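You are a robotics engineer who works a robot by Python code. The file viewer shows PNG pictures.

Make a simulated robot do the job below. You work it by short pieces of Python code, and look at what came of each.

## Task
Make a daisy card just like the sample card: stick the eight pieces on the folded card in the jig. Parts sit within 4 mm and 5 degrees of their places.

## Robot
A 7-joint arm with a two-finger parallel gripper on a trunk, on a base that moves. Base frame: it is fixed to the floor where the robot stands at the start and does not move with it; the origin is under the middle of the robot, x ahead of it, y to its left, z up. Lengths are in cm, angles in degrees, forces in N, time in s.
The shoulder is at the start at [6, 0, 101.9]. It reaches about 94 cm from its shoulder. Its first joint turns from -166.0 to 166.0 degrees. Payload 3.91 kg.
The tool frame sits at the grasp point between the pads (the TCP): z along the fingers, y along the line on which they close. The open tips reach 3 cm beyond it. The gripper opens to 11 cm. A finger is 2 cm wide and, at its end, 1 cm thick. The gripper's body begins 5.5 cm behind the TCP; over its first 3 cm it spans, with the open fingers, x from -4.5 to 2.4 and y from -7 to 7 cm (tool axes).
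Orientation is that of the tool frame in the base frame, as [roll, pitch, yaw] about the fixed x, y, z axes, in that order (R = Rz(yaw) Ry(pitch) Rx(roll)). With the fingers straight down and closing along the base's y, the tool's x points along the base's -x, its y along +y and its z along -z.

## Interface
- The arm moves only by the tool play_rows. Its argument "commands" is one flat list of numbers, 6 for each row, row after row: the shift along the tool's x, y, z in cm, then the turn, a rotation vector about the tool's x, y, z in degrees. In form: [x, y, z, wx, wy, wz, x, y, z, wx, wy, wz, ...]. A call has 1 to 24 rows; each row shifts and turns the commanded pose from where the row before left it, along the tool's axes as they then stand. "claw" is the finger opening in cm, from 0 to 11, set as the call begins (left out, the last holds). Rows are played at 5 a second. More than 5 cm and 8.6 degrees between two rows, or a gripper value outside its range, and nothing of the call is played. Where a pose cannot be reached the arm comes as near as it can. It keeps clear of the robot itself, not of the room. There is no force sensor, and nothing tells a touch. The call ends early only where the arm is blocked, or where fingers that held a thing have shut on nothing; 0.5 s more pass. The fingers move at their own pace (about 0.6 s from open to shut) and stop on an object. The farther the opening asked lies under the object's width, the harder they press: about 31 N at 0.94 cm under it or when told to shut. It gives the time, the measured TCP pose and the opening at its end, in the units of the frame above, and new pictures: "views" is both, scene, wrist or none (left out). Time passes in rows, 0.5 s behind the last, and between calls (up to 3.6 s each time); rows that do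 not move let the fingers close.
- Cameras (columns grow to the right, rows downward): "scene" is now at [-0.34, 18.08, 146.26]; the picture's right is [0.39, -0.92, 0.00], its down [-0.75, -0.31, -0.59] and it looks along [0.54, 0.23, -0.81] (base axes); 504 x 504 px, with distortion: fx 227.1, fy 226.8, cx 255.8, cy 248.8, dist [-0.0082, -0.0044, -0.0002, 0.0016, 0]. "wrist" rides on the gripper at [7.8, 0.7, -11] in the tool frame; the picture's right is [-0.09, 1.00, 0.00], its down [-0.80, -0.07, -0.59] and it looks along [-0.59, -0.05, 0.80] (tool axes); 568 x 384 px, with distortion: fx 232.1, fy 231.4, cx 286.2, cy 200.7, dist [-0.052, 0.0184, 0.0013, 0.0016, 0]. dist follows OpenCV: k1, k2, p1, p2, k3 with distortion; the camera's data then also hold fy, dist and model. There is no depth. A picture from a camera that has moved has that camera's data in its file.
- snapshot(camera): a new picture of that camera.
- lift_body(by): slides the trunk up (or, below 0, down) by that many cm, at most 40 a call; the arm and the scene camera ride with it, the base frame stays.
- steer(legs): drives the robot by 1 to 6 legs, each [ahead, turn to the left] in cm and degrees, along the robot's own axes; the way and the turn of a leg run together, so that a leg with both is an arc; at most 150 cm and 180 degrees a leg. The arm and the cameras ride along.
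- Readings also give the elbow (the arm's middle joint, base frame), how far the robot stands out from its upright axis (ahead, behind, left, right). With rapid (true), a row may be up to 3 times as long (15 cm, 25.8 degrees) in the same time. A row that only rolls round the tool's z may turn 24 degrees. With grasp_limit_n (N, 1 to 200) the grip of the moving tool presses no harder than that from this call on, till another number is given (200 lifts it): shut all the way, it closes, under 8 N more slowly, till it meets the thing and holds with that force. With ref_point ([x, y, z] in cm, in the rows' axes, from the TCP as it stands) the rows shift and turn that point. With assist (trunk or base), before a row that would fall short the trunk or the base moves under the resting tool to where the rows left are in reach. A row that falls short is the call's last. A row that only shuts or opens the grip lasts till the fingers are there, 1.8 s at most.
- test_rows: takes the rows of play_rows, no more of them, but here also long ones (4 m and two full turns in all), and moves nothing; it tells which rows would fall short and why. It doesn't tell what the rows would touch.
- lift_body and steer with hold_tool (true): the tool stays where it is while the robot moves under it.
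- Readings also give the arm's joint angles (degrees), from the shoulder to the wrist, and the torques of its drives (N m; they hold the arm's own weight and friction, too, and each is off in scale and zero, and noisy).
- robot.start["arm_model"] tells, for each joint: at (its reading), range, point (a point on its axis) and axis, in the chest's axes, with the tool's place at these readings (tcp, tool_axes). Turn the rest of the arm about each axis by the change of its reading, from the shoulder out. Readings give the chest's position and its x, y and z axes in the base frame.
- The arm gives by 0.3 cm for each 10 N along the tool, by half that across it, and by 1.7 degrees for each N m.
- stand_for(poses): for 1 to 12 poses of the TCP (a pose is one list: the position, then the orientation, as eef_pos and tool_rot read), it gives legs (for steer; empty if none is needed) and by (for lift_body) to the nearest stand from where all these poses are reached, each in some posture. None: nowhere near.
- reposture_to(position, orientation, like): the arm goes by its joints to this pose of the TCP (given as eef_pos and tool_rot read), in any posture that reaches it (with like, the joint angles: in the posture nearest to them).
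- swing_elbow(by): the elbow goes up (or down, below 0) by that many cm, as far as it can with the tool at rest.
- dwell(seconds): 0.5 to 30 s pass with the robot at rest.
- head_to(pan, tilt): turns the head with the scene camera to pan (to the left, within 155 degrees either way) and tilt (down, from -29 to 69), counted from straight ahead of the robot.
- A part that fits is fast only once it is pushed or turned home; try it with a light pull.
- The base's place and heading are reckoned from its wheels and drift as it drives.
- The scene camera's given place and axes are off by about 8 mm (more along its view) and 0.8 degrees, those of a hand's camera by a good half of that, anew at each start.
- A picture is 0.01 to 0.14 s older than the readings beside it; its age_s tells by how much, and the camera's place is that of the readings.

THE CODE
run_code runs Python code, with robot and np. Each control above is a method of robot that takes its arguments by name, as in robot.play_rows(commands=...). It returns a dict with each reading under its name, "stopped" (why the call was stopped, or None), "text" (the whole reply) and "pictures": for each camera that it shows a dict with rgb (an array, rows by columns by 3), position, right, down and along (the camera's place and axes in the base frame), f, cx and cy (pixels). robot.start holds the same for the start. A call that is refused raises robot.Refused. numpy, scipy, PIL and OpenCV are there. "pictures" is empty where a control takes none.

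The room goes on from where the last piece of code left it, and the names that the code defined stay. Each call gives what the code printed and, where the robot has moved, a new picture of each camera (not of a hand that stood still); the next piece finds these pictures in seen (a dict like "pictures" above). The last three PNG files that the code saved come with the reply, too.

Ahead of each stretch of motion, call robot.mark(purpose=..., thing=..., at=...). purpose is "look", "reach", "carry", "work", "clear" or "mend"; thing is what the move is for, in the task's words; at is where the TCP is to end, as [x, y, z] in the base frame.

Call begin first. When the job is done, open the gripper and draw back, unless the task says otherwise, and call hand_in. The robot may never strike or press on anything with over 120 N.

Request:
begin()

```text
The code runs in /workdir/runs/start0.
clock: 0.0
eef_pos: [40.96, -2.93, 112.56]
tool_rot: [-180.0, 0.0, 180.0]
opening: 11.03
joint angles: [5.1, -4.6, 0.3, 112.3, 0.0, 72.3, -4.9]
joint torques: [-0.66, -8.33, -0.33, -11.16, 0.04, 0.18, 0.1]
elbow: [6.66, 0.07, 140.37]
trunk travel left (down, up): [-46.4, 14.6]
robot x, y, heading: [0.09, -0.03, 0.2]
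stands out: [45.6, 25.0, 27.0, 25.8]
chest position: [-0.11, 0.0, 101.92]
chest axes: [[1.0, 0.0, 0.0], [0.0, 1.0, -0.0001], [0.0, 0.0001, 1.0]]
head pan, tilt: [22.8, 54.0]
at 0 s; pictures: scene, wrist
```

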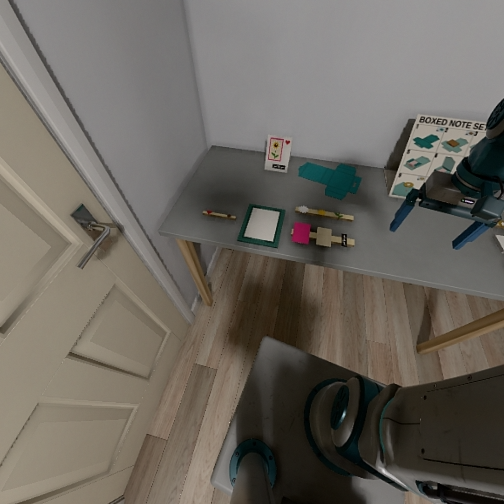

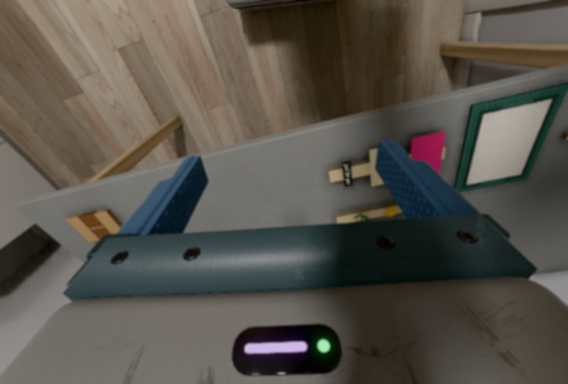

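```python
from PIL import Image
import cv2
s=robot.start
print(s.keys())
print(s['text'])
print(s['arm_model'])
for k,p in s['pictures'].items():
    print(k,{a:(b if a!='rgb' else b.shape) for a,b in p.items()})
def crop(p,box,scale,name):
    im=Image.fromarray(p['rgb'] if isinstance(p,dict) else p).crop(box)
    im=im.resize((int(im.width*scale),int(im.height*scale)),Image.BICUBIC); im.save(name)
crop(s['pictures']['scene'],(190,120,380,270),6,'a.png')
crop(s['pictures']['wrist'],(310,70,568,240),4,'b.png')
```

```text
dict_keys(['stopped', 'text', 'clock', 'eef_pos', 'tool_rot', 'opening', 'joint angles', 'joint torques', 'elbow', 'trunk travel left (down, up)', 'robot x, y, heading', 'stands out', 'chest position', 'chest axes', 'head pan, tilt', 'pictures', 'arm_model'])
clock: 0.0
eef_pos: [40.96, -2.93, 112.56]
tool_rot: [-180.0, 0.0, 180.0]
opening: 11.03
joint angles: [5.1, -4.6, 0.3, 112.3, 0.0, 72.3, -4.9]
joint torques: [-0.66, -8.33, -0.33, -11.16, 0.04, 0.18, 0.1]
elbow: [6.66, 0.07, 140.37]
trunk travel left (down, up): [-46.4, 14.6]
robot x, y, heading: [0.09, -0.03, 0.2]
stands out: [45.6, 25.0, 27.0, 25.8]
chest position: [-0.11, 0.0, 101.92]
chest axes: [[1.0, 0.0, 0.0], [0.0, 1.0, -0.0001], [0.0, 0.0001, 1.0]]
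head pan, tilt: [22.8, 54.0]
{'at': [5.14, -4.63, 0.28, 112.31, 0.02, 72.32, -4.87], 'range': [[-164.0, 164.0], [-84.0, 118.0], [-147.0, 147.0], [2.0, 147.0], [-164.0, 164.0], [-115.0, 115.0], [-172.0, 172.0]], 'point': [[6.0, -0.01, -15.99], [6.0, -0.01, 0.01], [5.08, 0.07, 11.37], [6.7, -0.05, 38.19], [18.47, -1.06, 38.39], [41.07, -2.98, 31.16], [41.07, -2.98, 24.16]], 'axis': [[0.0, 0.0001, -1.0], [0.0896, 0.996, 0.0001], [-0.0804, 0.0072, 0.9967], [0.0848, 0.9964, -0.0003], [0.9494, -0.0809, -0.3036], [0.0849, 0.9964, 0.0], [0.0, 0.0, -1.0]], 'slides': [False, False, False, False, False, False, False], 'tcp': [41.07, -2.98, 10.66], 'tool_axes': [[-1.0, 0.0, 0.0], [0.0, 1.0, 0.0], [0.0, 0.0, -1.0]]}
scene {'position': array([ -0.34,  18.08, 146.26]), 'right': array([ 3.867e-01, -9.222e-01,  1.000e-04]), 'down': array([-0.7461, -0.3129, -0.5878]), 'along': array([ 0.5421,  0.2273, -0.809 ]), 'f': 227.1, 'cx': 255.8, 'cy': 248.8, 'fy': 226.8, 'dist': array([-0.0082, -0.0044, -0.0002,  0.0016,  0.    ]), 'model': 'radial', 'age_s': 0.035, 'rgb': (504, 504, 3)}
wrist {'position': array([ 33.19,  -2.1 , 123.57]), 'right': array([ 8.730e-02,  9.962e-01, -6.000e-04]), 'down': array([ 0.8014, -0.0698,  0.5941]), 'along': array([ 0.5918, -0.0524, -0.8044]), 'f': 232.1, 'cx': 286.2, 'cy': 200.7, 'fy': 231.4, 'dist': array([-0.052 ,  0.0184,  0.0013,  0.0016,  0.    ]), 'model': 'radial', 'age_s': 0.041, 'rgb': (384, 568, 3)}
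at 0 s; pictures: a.png, b.png
```

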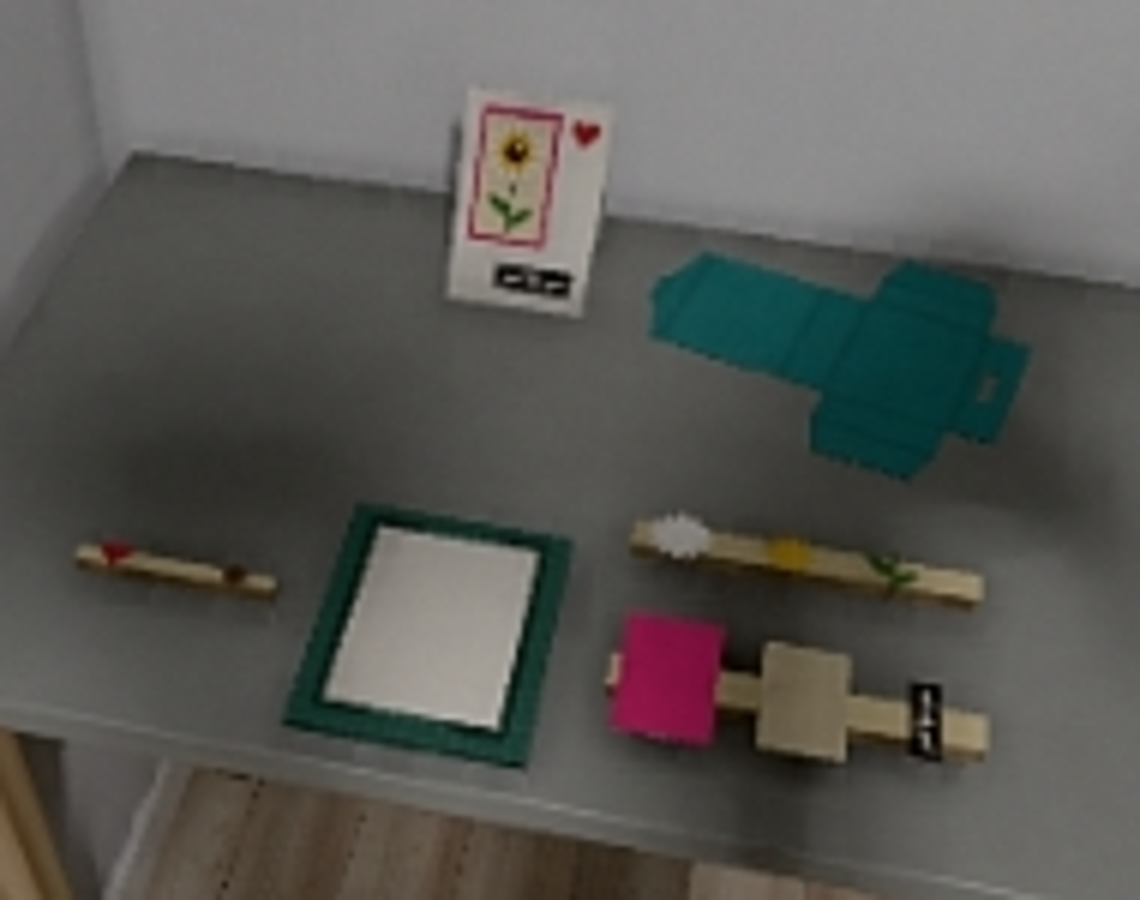

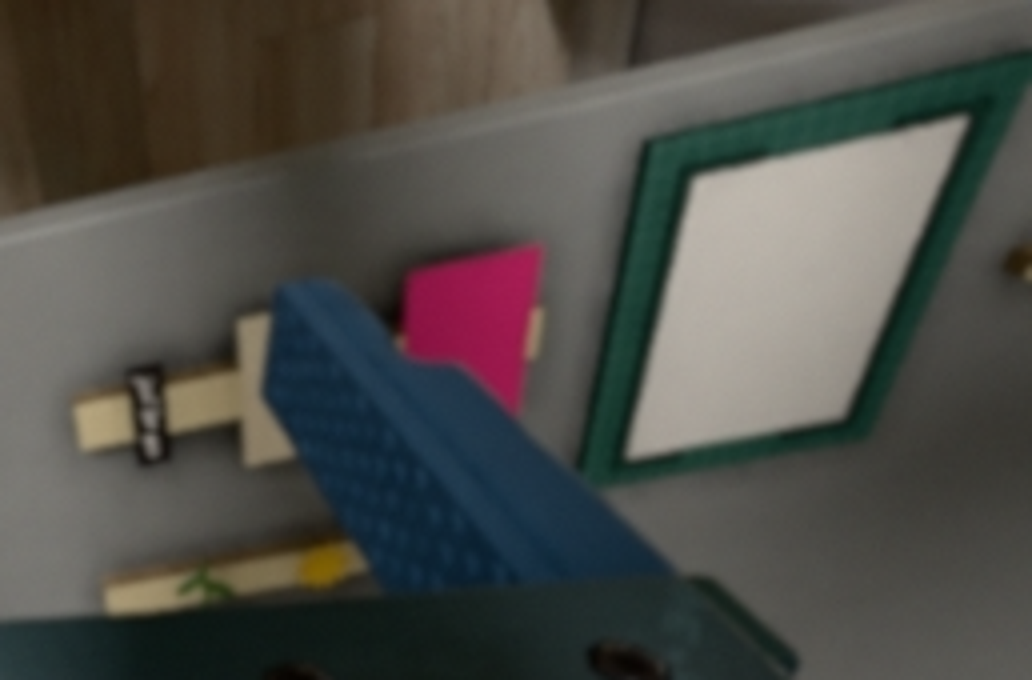

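```python
from scipy.spatial.transform import Rotation as Rot
def KD(p):
    return np.array([[p['f'],0,p['cx']],[0,p['fy'],p['cy']],[0,0,1.]]), np.array(p['dist'],float)
def Rc(p):
    R=np.array([p['right'],p['down'],p['along']],float).T
    u,_,vt=np.linalg.svd(R); return u@vt
def rays(p,uv):
    K,D=KD(p); uv=np.array(uv,float).reshape(-1,1,2)
    n=cv2.undistortPointsIter(uv,K,D,None,None,(cv2.TERM_CRITERIA_COUNT|cv2.TERM_CRITERIA_EPS,50,1e-9)).reshape(-1,2)
    d=np.c_[n,np.ones(len(n))]@Rc(p).T
    return d/np.linalg.norm(d,axis=1,keepdims=True)
def onz(p,uv,z):
    d=rays(p,uv); o=np.array(p['position'],float)
    return o+d*((z-o[2])/d[:,2])[:,None]
def proj(p,X):
    K,D=KD(p); X=(np.array(X,float).reshape(-1,3)-p['position'])@Rc(p)
    x=X[:,0]/X[:,2]; y=X[:,1]/X[:,2]; r2=x*x+y*y
    k=1+D[0]*r2+D[1]*r2*r2+D[4]*r2**3
    xd=x*k+2*D[2]*x*y+D[3]*(r2+2*x*x); yd=y*k+D[2]*(r2+2*y*y)+2*D[3]*x*y
    return np.c_[K[0,0]*xd+K[0,2],K[1,1]*yd+K[1,2]]
def tri(obs):
    A=np.zeros((3,3));b=np.zeros(3);L=[]
    for p,uv in obs:
        d=rays(p,uv)[0];M=np.eye(3)-np.outer(d,d);A+=M;b+=M@p['position'];L.append((M,p['position']))
    X=np.linalg.solve(A,b)
    return X,[np.linalg.norm(M@(X-o)) for M,o in L]
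np.set_printoptions(precision=2,suppress=True,linewidth=150)
S0=s['pictures']['scene'];W0=s['pictures']['wrist']
fs=lambda u,v:(190+u/6-.5,120+v/6-.5)
fw=lambda u,v:(310+u/4-.5,70+v/4-.5)
for n,a,b in [('TL',(378,526),(847,417)),('TR',(539,548),(625,460)),('BR',(498,729),(693,178)),('BL',(325,696),(969,115)),('pinkBL',(610,733),(543,244)),('pinkBR',(712,745),(408,272)),('banner',(926,721),(149,415)),('yellow',(789,553),(323,565)),('jigBR',(526,768),(646,142))]:
    print(n,*tri([(S0,fs(*a)),(W0,fw(*b))]))
```

```text
TL [61.12 45.3  82.02] [np.float64(0.18706112642690978), np.float64(0.18706112642692274)]
TR [63.18 34.58 81.94] [np.float64(0.35144165402881167), np.float64(0.3514416540288191)]
BR [47.64 31.71 82.37] [np.float64(0.2717100902173296), np.float64(0.27171009021735565)]
BL [45.82 42.15 82.58] [np.float64(0.2770325709269695), np.float64(0.2770325709269676)]
pinkBL [49.96 25.57 82.6 ] [np.float64(0.07684798025874143), np.float64(0.07684798025873911)]
pinkBR [50.95 19.66 82.88] [np.float64(0.30179002719918296), np.float64(0.3017900271991853)]
banner [58.    8.35 82.34] [np.float64(0.3691075735862941), np.float64(0.36910757358629853)]
yellow [69.24 19.23 81.87] [np.float64(0.3140932306782383), np.float64(0.3140932306782413)]
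jigBR [46.   29.33 81.88] [np.float64(0.2106364733498852), np.float64(0.21063647334988586)]
at 0 s; pictures: none, as the robot has not moved
```

```python
def ortho(p,c,ang,w,h,z,ppc,name=None,interp=cv2.INTER_CUBIC):
    # top view: up = direction ang, centre c
    a=np.radians(ang); up=np.array([np.cos(a),np.sin(a)]); rt=np.array([np.sin(a),-np.cos(a)])
    W=int(w*ppc);H=int(h*ppc)
    uu,vv=np.meshgrid((np.arange(W)+.5)/ppc-w/2,h/2-(np.arange(H)+.5)/ppc)
    P=np.array(c[:2])+uu[...,None]*rt+vv[...,None]*up
    X=np.concatenate([P,np.full((H,W,1),z)],-1).reshape(-1,3)
    m=proj(p,X).reshape(H,W,2).astype(np.float32)
    dep=((X-p['position'])@Rc(p))
    bad=(dep[:,2]<0.3*np.linalg.norm(dep,axis=1)).reshape(H,W); m[bad]=-10
    im=cv2.remap(p['rgb'],m[...,0],m[...,1],interp)
    if name: Image.fromarray(im).save(name)
    return im
ortho(S0,[68,30],11,80,60,82.2,14,'a.png')
for n,a in [('sBL',(446,298)),('sBR',(583,318)),('heart',(117,552)),('brown',(236,573)),('white',(680,537)),('yel',(789,553)),('stem',(892,573)),('pink',(668,680)),('tan',(805,702)),('ban',(926,721)),('tabFL',(133,153)),('tabF',(1100,283)),('tabN',(100,718))]:
    print(n,onz(S0,fs(*a),81.2 if n[0]=='s' and n!='stem' or n[:3]=='tab' else 82.5))
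ims=[robot.snapshot(camera='scene')['pictures']['scene'] for i in range(8)]
print([i['position'] for i in ims], np.std([i['rgb'].astype(float) for i in ims],axis=0).mean())
avg=np.mean([i['rgb'] for i in ims],axis=0).astype(np.uint8)
crop(avg,(255,128,305,180),18,'b.png')
crop(avg,(380,105,504,210),8,'c.png')
```

```text
sBL [[87.98 50.99 81.2 ]]
sBR [[89.69 40.15 81.2 ]]
heart [[52.04 60.08 82.5 ]]
brown [[53.34 51.98 82.5 ]]
white [[67.68 26.33 82.5 ]]
yel [[69.   19.32 82.5 ]]
stem [[69.79 12.74 82.5 ]]
pink [[55.41 23.61 82.5 ]]
tan [[56.93 15.52 82.5 ]]
ban [[58.27  8.55 82.5 ]]
tabFL [[97.25 84.54 81.2 ]]
tabF [[110.22   3.35  81.2 ]]
tabN [[40.25 54.79 81.2 ]]
[array([ -0.34,  18.08, 146.26]), array([ -0.34,  18.08, 146.26]), array([ -0.34,  18.08, 146.26]), array([ -0.34,  18.08, 146.26]), array([ -0.34,  18.08, 146.26]), array([ -0.34,  18.08, 146.26]), array([ -0.34,  18.08, 146.26]), array([ -0.34,  18.08, 146.26])] 0.689946746438393
at 0 s; pictures: a.png, b.png, c.png
```

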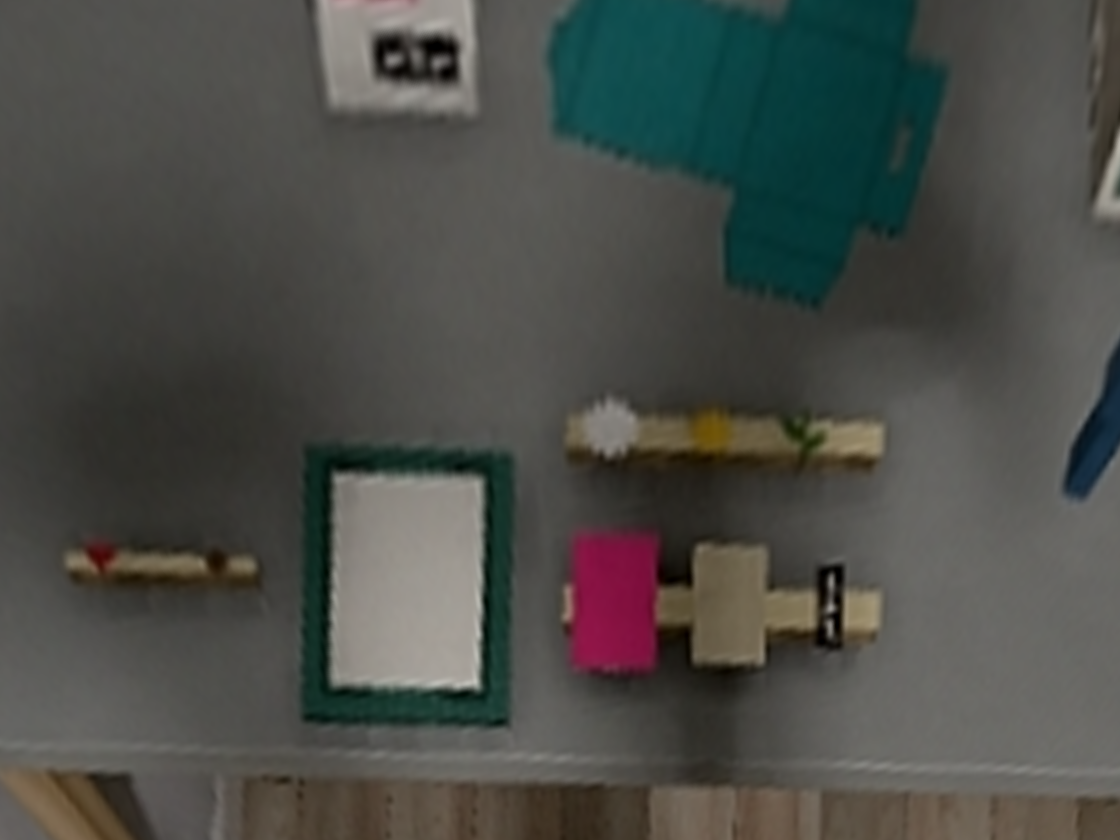

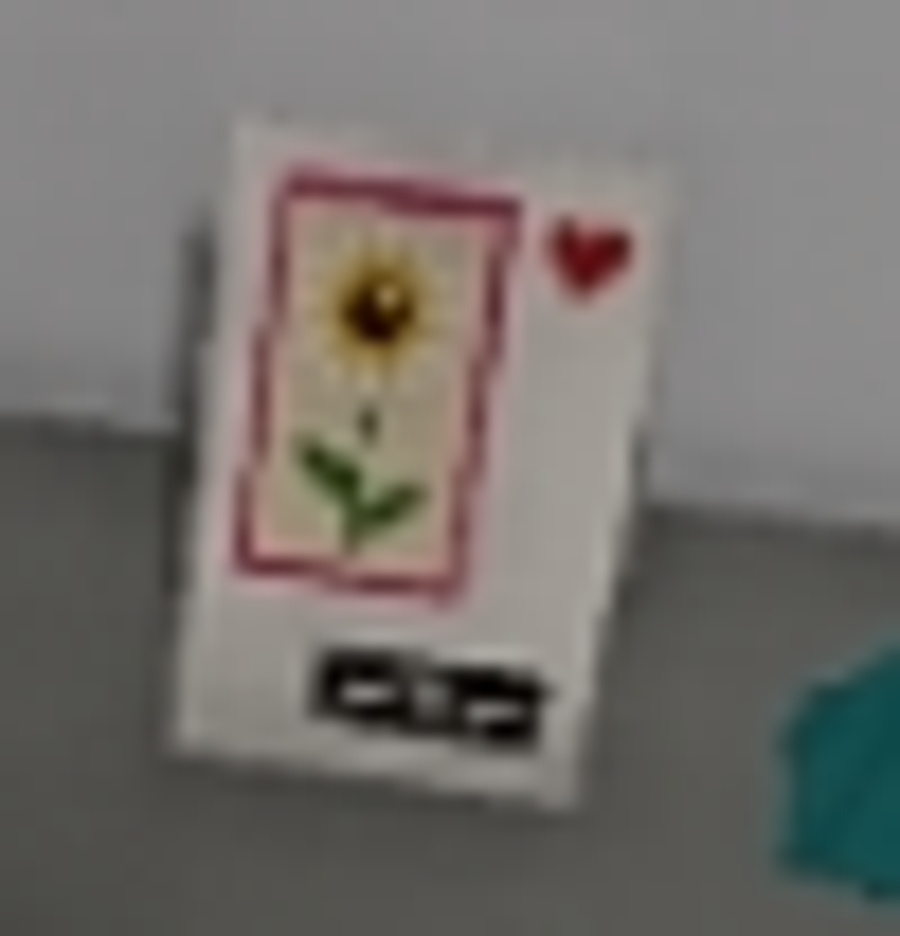

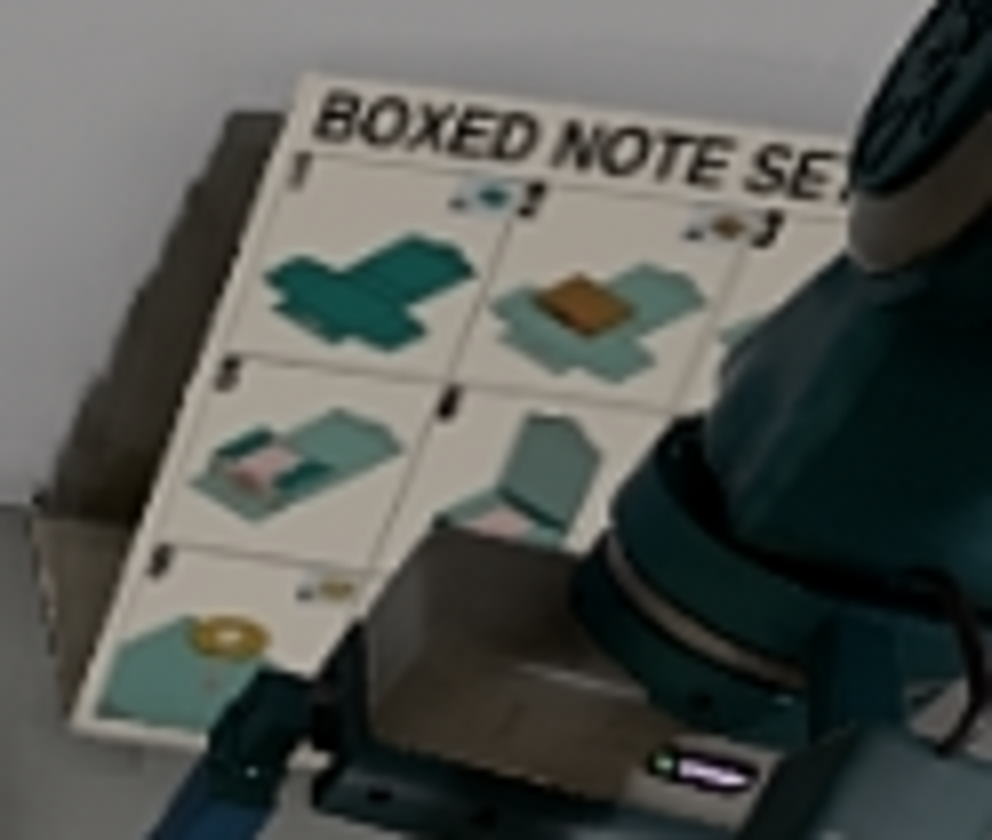

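```python
from scipy.optimize import least_squares
fb=lambda u,v:(255+u/18-.5,128+v/18-.5)
uv=np.array([fb(170,748),fb(578,808),fb(680,170),fb(240,120)])
def samp(x,w=10.9,h=15.5):
    a,t=np.radians(x[2]),np.radians(x[3])
    rt=np.array([np.sin(a),-np.cos(a),0]);up=np.array([np.cos(a)*np.cos(t),np.sin(a)*np.cos(t),np.sin(t)])
    o=np.array([x[0],x[1],81.5])
    return np.array([o-rt*w/2,o+rt*w/2,o+rt*w/2+up*h,o-rt*w/2+up*h])
for t0 in (20,70):
    r=least_squares(lambda x:(proj(S0,samp(x))-uv).ravel(),[89,45,11,t0]);print(r.x,r.cost,samp(r.x))
print('legs',onz(S0,[(417,350),(210,305)],0),'door',onz(S0,[(190,325),(130,480)],0),'base corner',onz(S0,[(266,337)],30))
def Rdown(yaw): # yaw 0: start orientation
    return Rot.from_euler('z',yaw,degrees=True).as_matrix()@np.diag([-1.,1,-1])
def eul(R): return Rot.from_matrix(R).as_euler('xyz',degrees=True)
poses=[list(p)+list(eul(Rdown(101))) for p in [(52,60,85),(58.3,8.5,85),(69.8,12.7,85),(54.5,38.4,85)]]
Rl=Rdown(11)@Rot.from_euler('y',-25,degrees=True).as_matrix()
print(Rl)
poses.append([84,44,95]+list(eul(Rl)))
print(robot.stand_for(poses=[[float(v) for v in p] for p in poses])['text'])
```

```text
[88.42 45.5  11.5  48.44] 0.33087926694274317 [[87.33 50.84 81.5 ]
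 [89.51 40.16 81.5 ]
 [99.58 42.21 93.1 ]
 [97.41 52.89 93.1 ]]
[88.42 45.32  7.74 76.02] 0.3846110591319409 [[87.69 50.72 81.5 ]
 [89.16 39.92 81.5 ]
 [92.87 40.43 96.54]
 [91.4  51.23 96.54]]
legs [[ 65.48 -59.72   0.  ]
 [ 42.35  69.55   0.  ]] door [[ 25.54  74.73   0.  ]
 [-47.26  61.85   0.  ]] base corner [[29.77 25.27 30.  ]]
[[-0.89 -0.19  0.41]
 [-0.17  0.98  0.08]
 [-0.42  0.   -0.91]]
legs: [[0.0, 33.7], [27.04, 0.0], [0.0, -33.7]]
by: 0.0
at 0 s; pictures: scene, wrist
```

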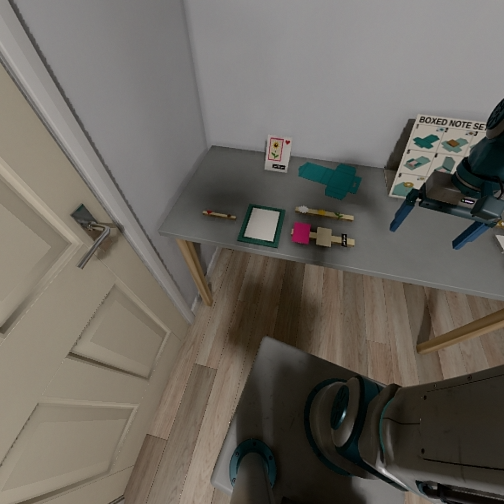

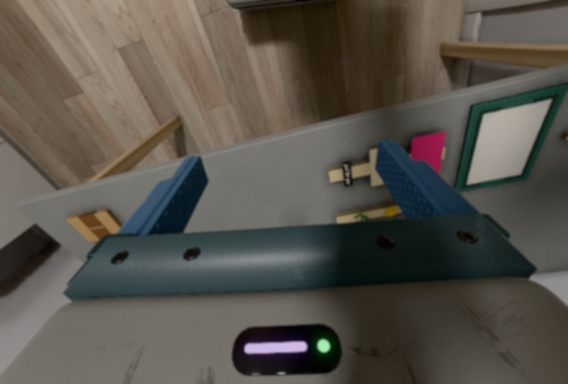

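```python
am=s['arm_model']
def fk(q):
    R=np.eye(3);t=np.zeros(3)
    for i in range(7):
        a=np.array(am['axis'][i]);a/=np.linalg.norm(a);p=np.array(am['point'][i])
        Ri=Rot.from_rotvec(a*np.radians(q[i]-am['at'][i])).as_matrix()
        t=t+R@(p-Ri@p);R=R@Ri
    return R@am['tcp']+t,R@np.array(am['tool_axes']).T
def ik(P,R,base,q0=None,zc=101.9):
    Rb=Rot.from_euler('z',base[2],degrees=True).as_matrix();o=np.array([base[0],base[1],zc])
    Pc=Rb.T@(np.array(P)-o);Rcx=Rb.T@R
    q0=np.array(am['at'] if q0 is None else q0,float)
    def f(q):
        p,r=fk(q);return np.r_[p-Pc,20*Rot.from_matrix(r.T@Rcx).as_rotvec(),0.003*q[2]]
    lo,hi=np.array(am['range']).T
    r=least_squares(f,q0,bounds=(lo,hi));return r.x,r.cost
Rl=Rdown(11)@Rot.from_euler('y',-35,degrees=True).as_matrix()
for base in [(18.8,5.9,35),(16.3,4.1,28)]:
    for P,R in [((52,60,85),Rdown(101)),((58.3,8.5,85),Rdown(101)),((55.4,23.6,85),Rdown(101)),((69.8,12.7,85),Rdown(101)),((54.5,38.4,85),Rdown(101)),((49,36,85),Rdown(11)),((49,36,85),Rdown(179)),((85,44,97),Rl)]:
        print(P,*ik(P,R,base))
```

```text
(52, 60, 85) [-25.83  44.93   0.    87.14  -0.    47.93 -40.17] 1.8542493508566308e-22
(58.3, 8.5, 85) [  36.39   20.92    0.    135.45   -0.01   23.62 -102.38] 7.030522610602328e-23
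(55.4, 23.6, 85) [ 10.76  21.06   0.   135.18  -0.01  23.76 -76.76] 3.4754296315366007e-28
(69.8, 12.7, 85) [ 30.82  31.83   0.   113.65  -0.    34.52 -96.82] 3.3033392012909287e-23
(54.5, 38.4, 85) [ -8.36  28.06   0.   121.23  -0.01  30.71 -57.64] 2.0063049160083068e-26
(49, 36, 85) [-11.53  22.87  -0.   131.6   -0.01  25.53  35.53] 3.304204414149404e-23
(49, 36, 85) [ -11.53   22.87    0.    131.6    -0.01   25.53 -132.47] 3.727344301132372e-21
(85, 44, 97) [  1.9   40.16  -0.    80.72 -26.63  28.78  42.12] 7.05062369018484e-23
(52, 60, 85) [-32.2   49.09   0.    78.66  -0.    52.25 -40.8 ] 6.474384138932078e-25
(58.3, 8.5, 85) [ 25.52  22.85   0.   131.62  -0.01  25.52 -98.52] 2.930346762901995e-23
(55.4, 23.6, 85) [  1.72  23.73   0.   129.88  -0.01  26.39 -74.72] 1.927554312007088e-28
(69.8, 12.7, 85) [ 21.15  34.21  -0.   108.85  -0.    36.93 -94.15] 2.321857059496902e-25
(54.5, 38.4, 85) [-15.75  31.18   0.   114.97  -0.    33.85 -57.25] 1.381028948797498e-28
(49, 36, 85) [-18.71  25.83   0.   125.7   -0.01  28.47  35.72] 1.5508161354733105e-28
(49, 36, 85) [ -18.71   25.83    0.    125.7    -0.01   28.47 -132.28] 9.950144523617062e-25
(85, 44, 97) [ -5.9   44.93  -0.    71.77 -24.29  32.85  39.85] 1.441748488954443e-23
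at 0 s; pictures: none, as the robot has not moved
```

```python
robot.mark(purpose='reach',thing='the card in the jig and the pieces (drive to the table)',at=[54,22,112.5])
r=robot.steer(legs=[[18,30]]);print(r['text'])
r=robot.head_to(pan=-8,tilt=48);print(r['text'])
S1=r['pictures']['scene'];last=r
```

```text
clock: 2.0
eef_pos: [54.34, 22.75, 112.5]
tool_rot: [-180.0, 0.0, -149.8]
opening: 11.03
joint angles: [5.1, -4.6, 0.3, 112.4, 0.0, 72.3, -4.8]
joint torques: [-0.72, -8.78, -0.5, -10.81, 0.1, 0.07, 0.08]
elbow: [23.22, 7.94, 140.2]
trunk travel left (down, up): [-46.4, 14.6]
robot x, y, heading: [17.42, 4.78, 30.1]
stands out: [45.6, 25.0, 27.0, 25.8]
chest position: [17.46, 4.73, 102.01]
chest axes: [[0.8636, 0.5042, 0.0], [-0.5042, 0.8636, 0.0], [0.0, 0.0, 1.0]]
head pan, tilt: [22.8, 54.0]
clock: 3.3
eef_pos: [54.34, 22.77, 112.5]
tool_rot: [-180.0, 0.0, -149.8]
opening: 11.03
joint angles: [5.1, -4.6, 0.3, 112.4, 0.0, 72.2, -4.9]
joint torques: [-0.72, -8.24, -0.43, -11.11, 0.02, 0.18, 0.11]
elbow: [23.22, 7.94, 140.2]
trunk travel left (down, up): [-46.4, 14.6]
robot x, y, heading: [17.42, 4.78, 30.1]
stands out: [45.6, 25.0, 25.8, 25.8]
chest position: [17.46, 4.74, 102.01]
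chest axes: [[0.8636, 0.5041, 0.0], [-0.5041, 0.8636, -0.0001], [0.0, 0.0001, 1.0]]
head pan, tilt: [-7.9, 48.0]
at 3 s; pictures: scene, wrist
```

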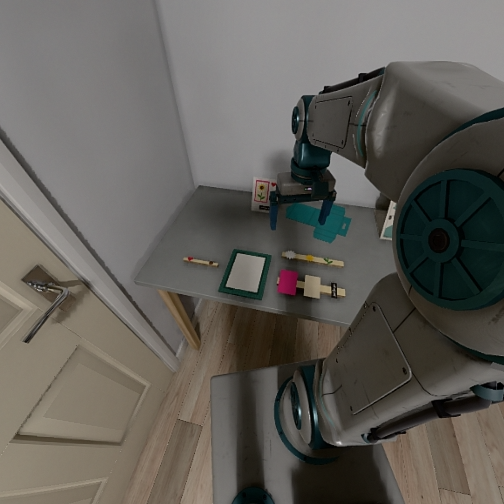

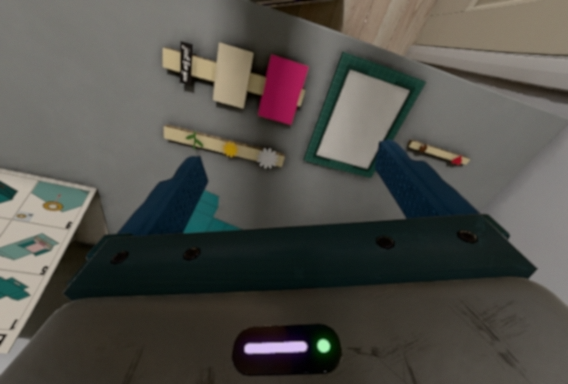

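```python
import pickle
V={}
def shot(name,n=6,cams=('wrist','scene')):
    out={}
    for c in cams:
        rs=[robot.snapshot(camera=c) for i in range(n if c=='wrist' else 3)]
        p=dict(rs[-1]['pictures'][c]);p['f32']=np.mean([r['pictures'][c]['rgb'] for r in rs],axis=0).astype(np.float32)
        p['rgb']=np.clip(p['f32']+.5,0,255).astype(np.uint8)
        rr=rs[-1] if 'eef_pos' in rs[-1] else last
        p['P']=np.array(rr['eef_pos']);p['R']=Rot.from_euler('xyz',rr['tool_rot'],degrees=True).as_matrix();p['open']=rr['opening'];p['q']=rr['joint angles']
        V[name+('' if c=='wrist' else '_s')]=p
    return V[name]
r=robot.snapshot(camera='wrist');print(r['text'])
w=shot('v1');print(w['position'],w['P'],w['R'].T@(w['position']-w['P']))
crop(w,(150,30,480,190),4,'a.png')
ortho(w,[58,33],11,62,32,82.5,20,'b.png')
crop(V['v1_s'],(170,165,360,310),6,'c.png')
```

```text
taken
[ 47.27  19.62 123.6 ] [ 54.34  22.77 112.5 ] [  7.69   0.83 -11.1 ]
at 3 s; pictures: a.png, b.png, c.png
```

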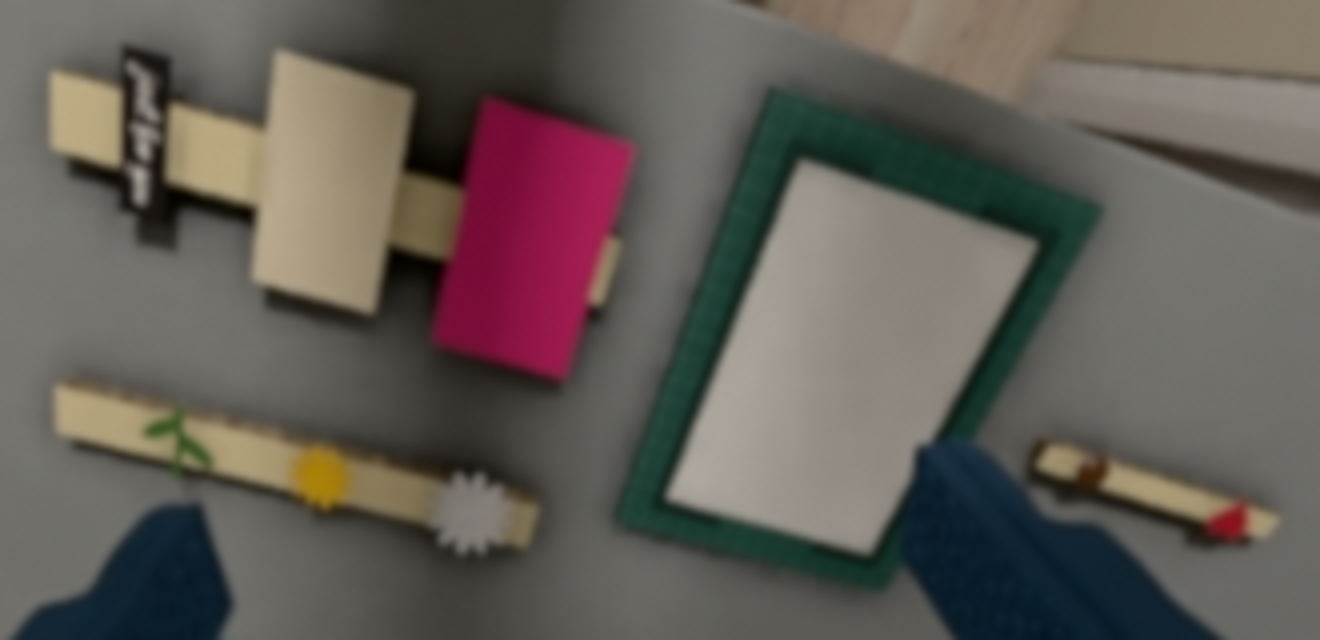

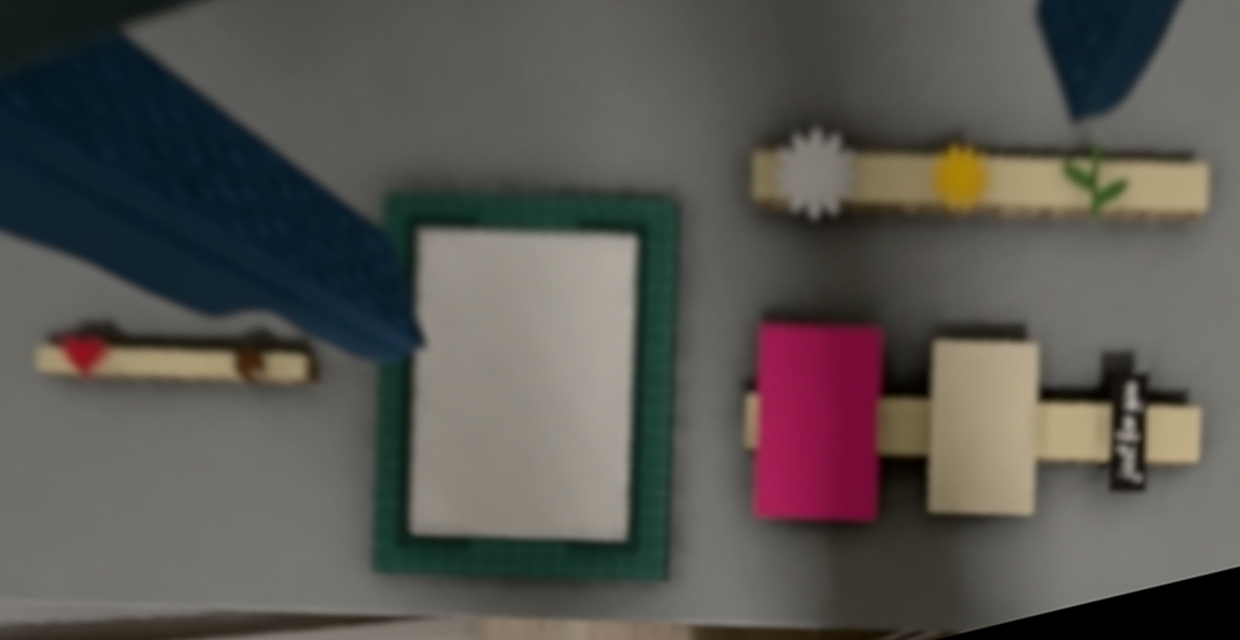

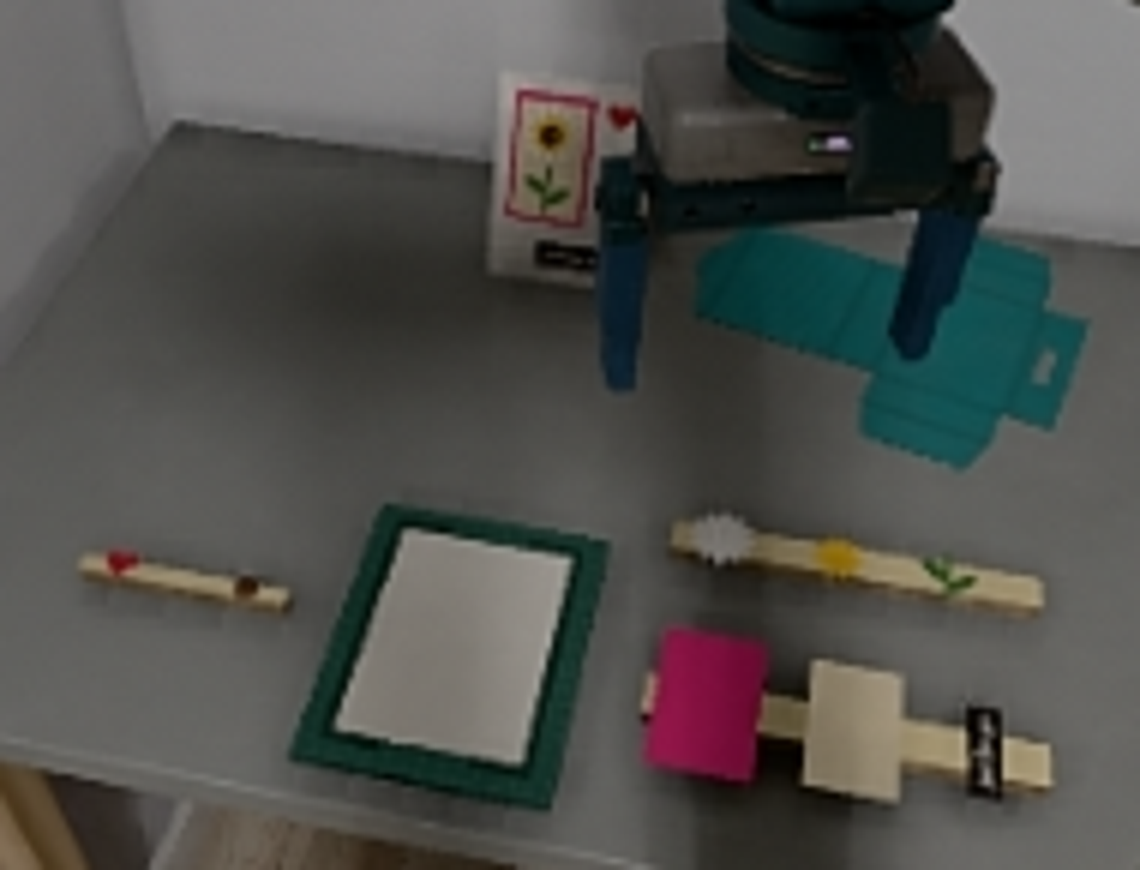

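```python
fs1=lambda u,v:(170+u/6-.5,165+v/6-.5)
S1=V['v1_s']
print(tri([(S0,fb(170,748)),(S1,fs1(488,275))]),tri([(S0,fb(240,120)),(S1,fs1(502,70))]),tri([(S0,fb(378,308)),(S1,fs1(550,134))]))
uv1=np.array([fs1(488,275),fs1(502,70)])
r=least_squares(lambda x:np.r_[(proj(S0,samp(x))-uv).ravel(),(proj(S1,samp(x)[[0,3]])-uv1+x[4:6]).ravel()],[89,45,11,60,0,0]);print(r.x,r.cost,samp(r.x))
class C: pass
C.P=np.array(last['eef_pos']);C.R=Rdown(30.2)
def mkrows(P0,R0,P1,R1,step=3.0,astep=7.5,n=None):
    rv=Rot.from_matrix(R0.T@R1).as_rotvec(degrees=True);d=np.array(P1,float)-P0
    if n is None: n=max(1,int(np.ceil(max(np.linalg.norm(d)/step,np.linalg.norm(rv)/astep)-1e-6)))
    rows=[];R=R0.copy()
    for i in range(n):
        rows.append(list(R.T@d/n)+list(rv/n));R=R@Rot.from_rotvec(rv/n,degrees=True).as_matrix()
    return rows
def path(wps):
    rows=[];P,R=C.P,C.R
    for wp in wps:
        P1=np.array(wp[0],float);R1=R if wp[1] is None else wp[1]
        rows+=mkrows(P,R,P1,R1,**(wp[2] if len(wp)>2 else {}));P,R=P1,R1
    return rows,P,R
LOG=[]
def go(*wps,test=False,**kw):
    global last
    rows,P,R=path(wps);cmd=[float(v) for r in rows for v in r]
    if test: print(len(rows),robot.test_rows(commands=cmd)['text']);return
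    r=robot.play_rows(commands=cmd,**kw);last=r;C.P,C.R=P,R
    Rm=Rot.from_euler('xyz',r['tool_rot'],degrees=True).as_matrix()
    LOG.append((P.copy(),R.copy(),{k:v for k,v in r.items() if k!='pictures'}))
    print('n',len(rows),'cmd',P,'meas',r['eef_pos'],'err',np.array(r['eef_pos'])-P,'rot err',Rot.from_matrix(Rm@R.T).as_rotvec(degrees=True),'open',r['opening'],'stop',r['stopped'])
    print('  q',r['joint angles'],'tq',r['joint torques'],'chest',r['chest position'])
    if r['stopped']: print(r['text'])
    return r
Rl=Rdown(10)@Rot.from_euler('y',-33,degrees=True).as_matrix()
cam=np.array([73,42.8,103.5]);Pl=cam-Rl@[7.8,.7,-11];print(Pl,Pl+3*Rl[:,2])
go((Pl,Rl),test=True)
```

```text
(array([83.57, 49.24, 84.49]), [np.float64(0.06383134539988392), np.float64(0.06383134539987642)]) (array([89.47, 50.36, 97.49]), [np.float64(0.10594343033601496), np.float64(0.10594343033603539)]) (array([86.61, 45.69, 95.31]), [np.float64(0.03823379510906628), np.float64(0.03823379510906285)])
[88.43 45.38 12.73 48.82 -0.91  0.47] 1.0032531535974318 [[87.23 50.69 81.5 ]
 [89.63 40.06 81.5 ]
 [99.59 42.31 93.17]
 [97.18 52.94 93.17]]
[85.46 44.29 98.52] [87.07 44.57 96.01]
14 every row is in reach
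at 3 s; pictures: scene, wrist
```

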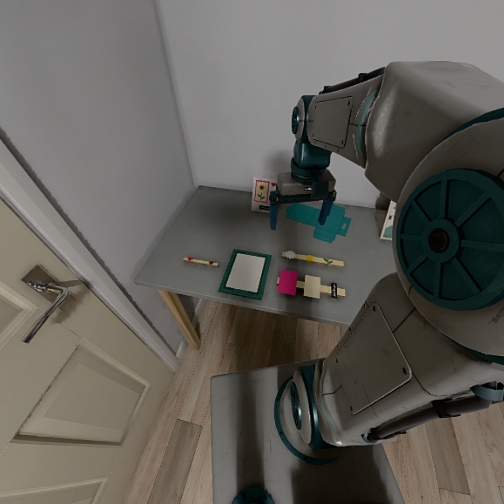

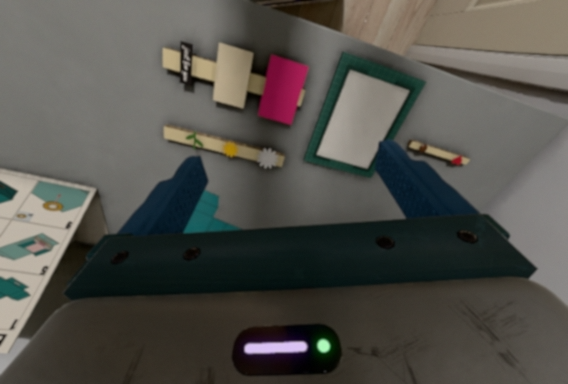

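```python
robot.mark(purpose='look',thing='sample card',at=[79,43,100.5])
Rl=Rdown(11)@Rot.from_euler('y',-27,degrees=True).as_matrix()
go(([79,43,100.5],Rl))
w=shot('v2');print(w['position'],w['R'].T@(w['position']-w['P']))
crop(w,(190,0,400,230),4,'a.png')
```

```text
n 12 cmd [ 79.   43.  100.5] meas [78.96, 42.85, 100.56] err [-0.04 -0.15  0.06] rot err [ 0.02 -0.1  -0.1 ] open 11.03 stop None
  q [-8.0, 35.0, -4.5, 81.5, -13.0, 39.4, 32.5] tq [-0.56, -20.86, -0.87, -11.15, -0.15, -0.52, 0.07] chest [17.46, 4.74, 102.01]
[ 67.11  41.39 106.91] [  7.71   0.81 -11.08]
at 6 s; pictures: scene, wrist, a.png
```

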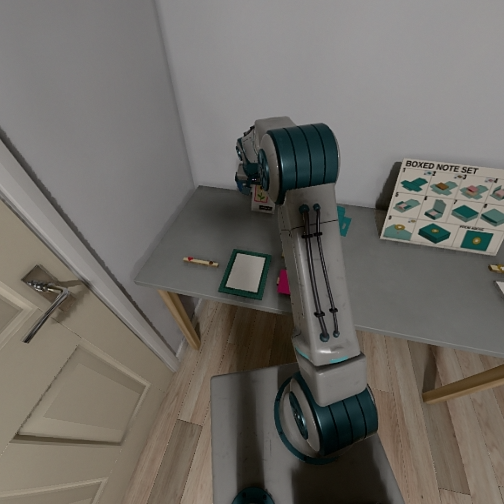

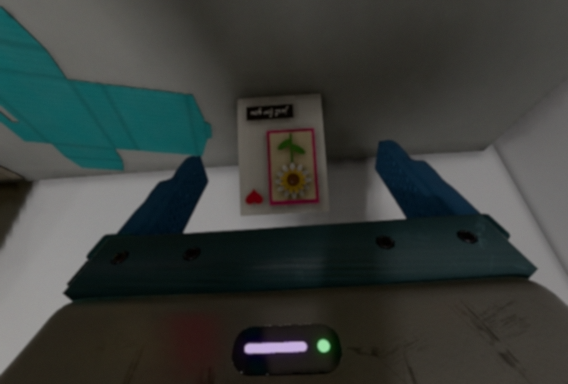

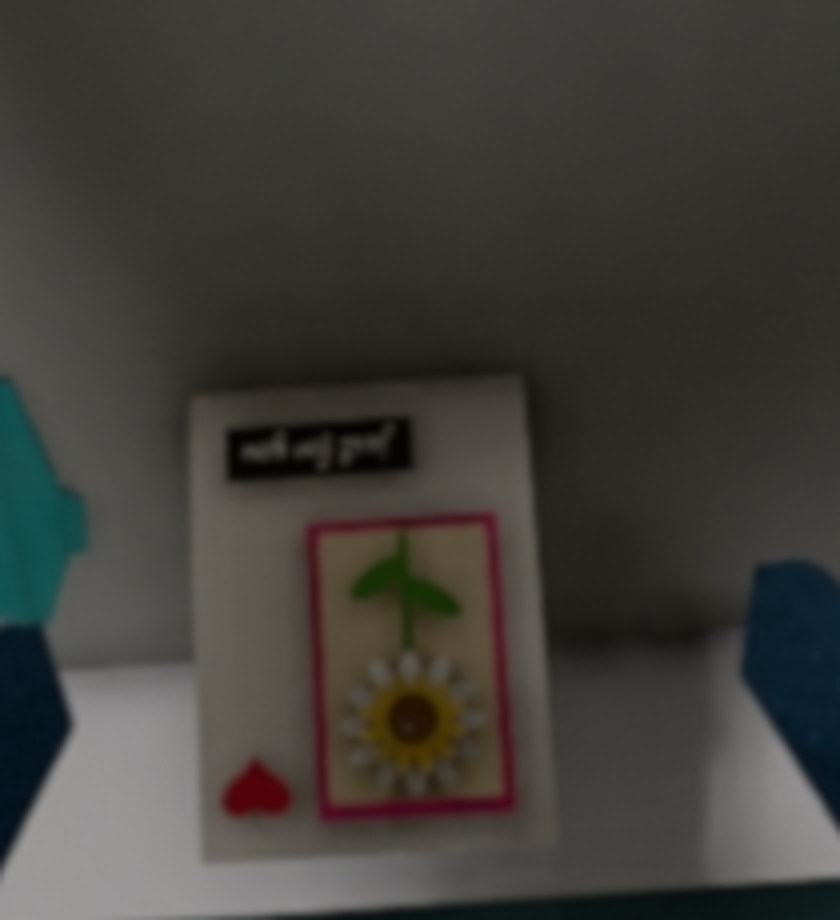

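```python
f2=lambda u,v:(190+u/4-.5,v/4-.5)
uv2=np.array([f2(524,375),f2(190,396),f2(202,862),f2(556,843)])
def samp2(x):
    X=samp(x,x[4],x[5]);return X
r=least_squares(lambda x:(proj(V['v2'],samp2(x))-uv2).ravel(),[89,45,11,50,10.9,15.5]);print(r.x,r.cost,samp2(r.x))
for i in range(4): print(tri([(V['v2'],uv2[i]),(S0,uv[i])]))
SX=samp2(r.x)
def virt(P,R):
    p=dict(V['v2']);Rt=V['v2']['R'].T@Rc(V['v2']);M=R@Rt
    p.update(position=np.array(P)+R@[7.7,.8,-11.1],right=M[:,0],down=M[:,1],along=M[:,2]);return p
for P,t in [([87,44.6,95.5],33),([88,44.8,95],34)]:
    R=Rdown(11)@Rot.from_euler('y',-t,degrees=True).as_matrix()
    n=np.cross(SX[1]-SX[0],SX[3]-SX[0]);n/=np.linalg.norm(n)
    print(proj(virt(P,R),SX),(P+3*R[:,2]-SX[0])@n,ik(P,R,(17.46,4.74,30.27)))
```

```text
[87.46 43.65  8.41 68.75 10.82 15.15] 0.05540063614008696 [[86.67 49.01 81.5 ]
 [88.25 38.3  81.5 ]
 [93.68 39.1  95.62]
 [92.1  49.81 95.62]]
(array([84.58, 48.95, 83.92]), [np.float64(0.6804473229081239), np.float64(0.6804473229081193)])
(array([85.37, 38.9 , 84.64]), [np.float64(0.2872975719459851), np.float64(0.2872975719460075)])
(array([89.53, 39.6 , 97.86]), [np.float64(0.4469543841329256), np.float64(0.4469543841329224)])
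(array([94.36, 51.29, 94.68]), [np.float64(0.7220163584399041), np.float64(0.7220163584399312)])
[[330.44  36.43]
 [200.44  45.27]
 [209.47 226.28]
 [341.2  219.18]] 2.933790431601396 (array([ -2.76,  47.6 ,   0.  ,  68.58, -21.08,  34.61,  36.34]), np.float64(1.5779740159124039e-25))
[[332.8   24.66]
 [193.11  34.38]
 [204.08 228.38]
 [343.75 220.78]] 1.7731533864066857 (array([ -2.52,  49.17,   0.  ,  66.74, -21.81,  33.97,  36.69]), np.float64(5.760425088184778e-27))
at 6 s; pictures: none, as the robot has not moved
```

```python
Rl=Rdown(9)@Rot.from_euler('y',-42,degrees=True).as_matrix()
Pl=np.array([72,42.3,98.7])-Rl@[7.7,.8,-11.1]
print(Pl,proj(virt(Pl,Rl),SX),(Pl+3*Rl[:,2]-SX[0])@n)
robot.mark(purpose='look',thing='sample card',at=[float(v) for v in Pl])
go((Pl,Rl,dict(n=4)))
w=shot('v3',n=12);print(w['position'],w['R'].T@(w['position']-w['P']))
im=np.clip((w['f32']/255)**0.8*255*1.5,0,255).astype(np.uint8)
crop(im[::-1,::-1].copy(),(568-380,384-230,568-180,384),5,'a.png')
```

```text
[85.11 43.57 95.6 ] [[339.56  28.71]
 [209.28  42.1 ]
 [228.94 217.53]
 [346.73 209.66]] 4.606340400811432
n 4 cmd [85.11 43.57 95.6 ] meas [85.14, 43.5, 95.72] err [ 0.03 -0.07  0.12] rot err [-0.15 -0.02  0.27] open 11.03 stop None
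  q [-14.7, 43.6, -16.9, 81.6, -20.3, 19.0, 44.4] tq [-0.99, -21.54, -2.23, -10.69, -0.15, -0.61, 0.12] chest [17.45, 4.73, 102.02]
[72.15 42.05 98.66] [  7.73   0.65 -10.92]
at 8 s; pictures: scene, wrist, a.png
```

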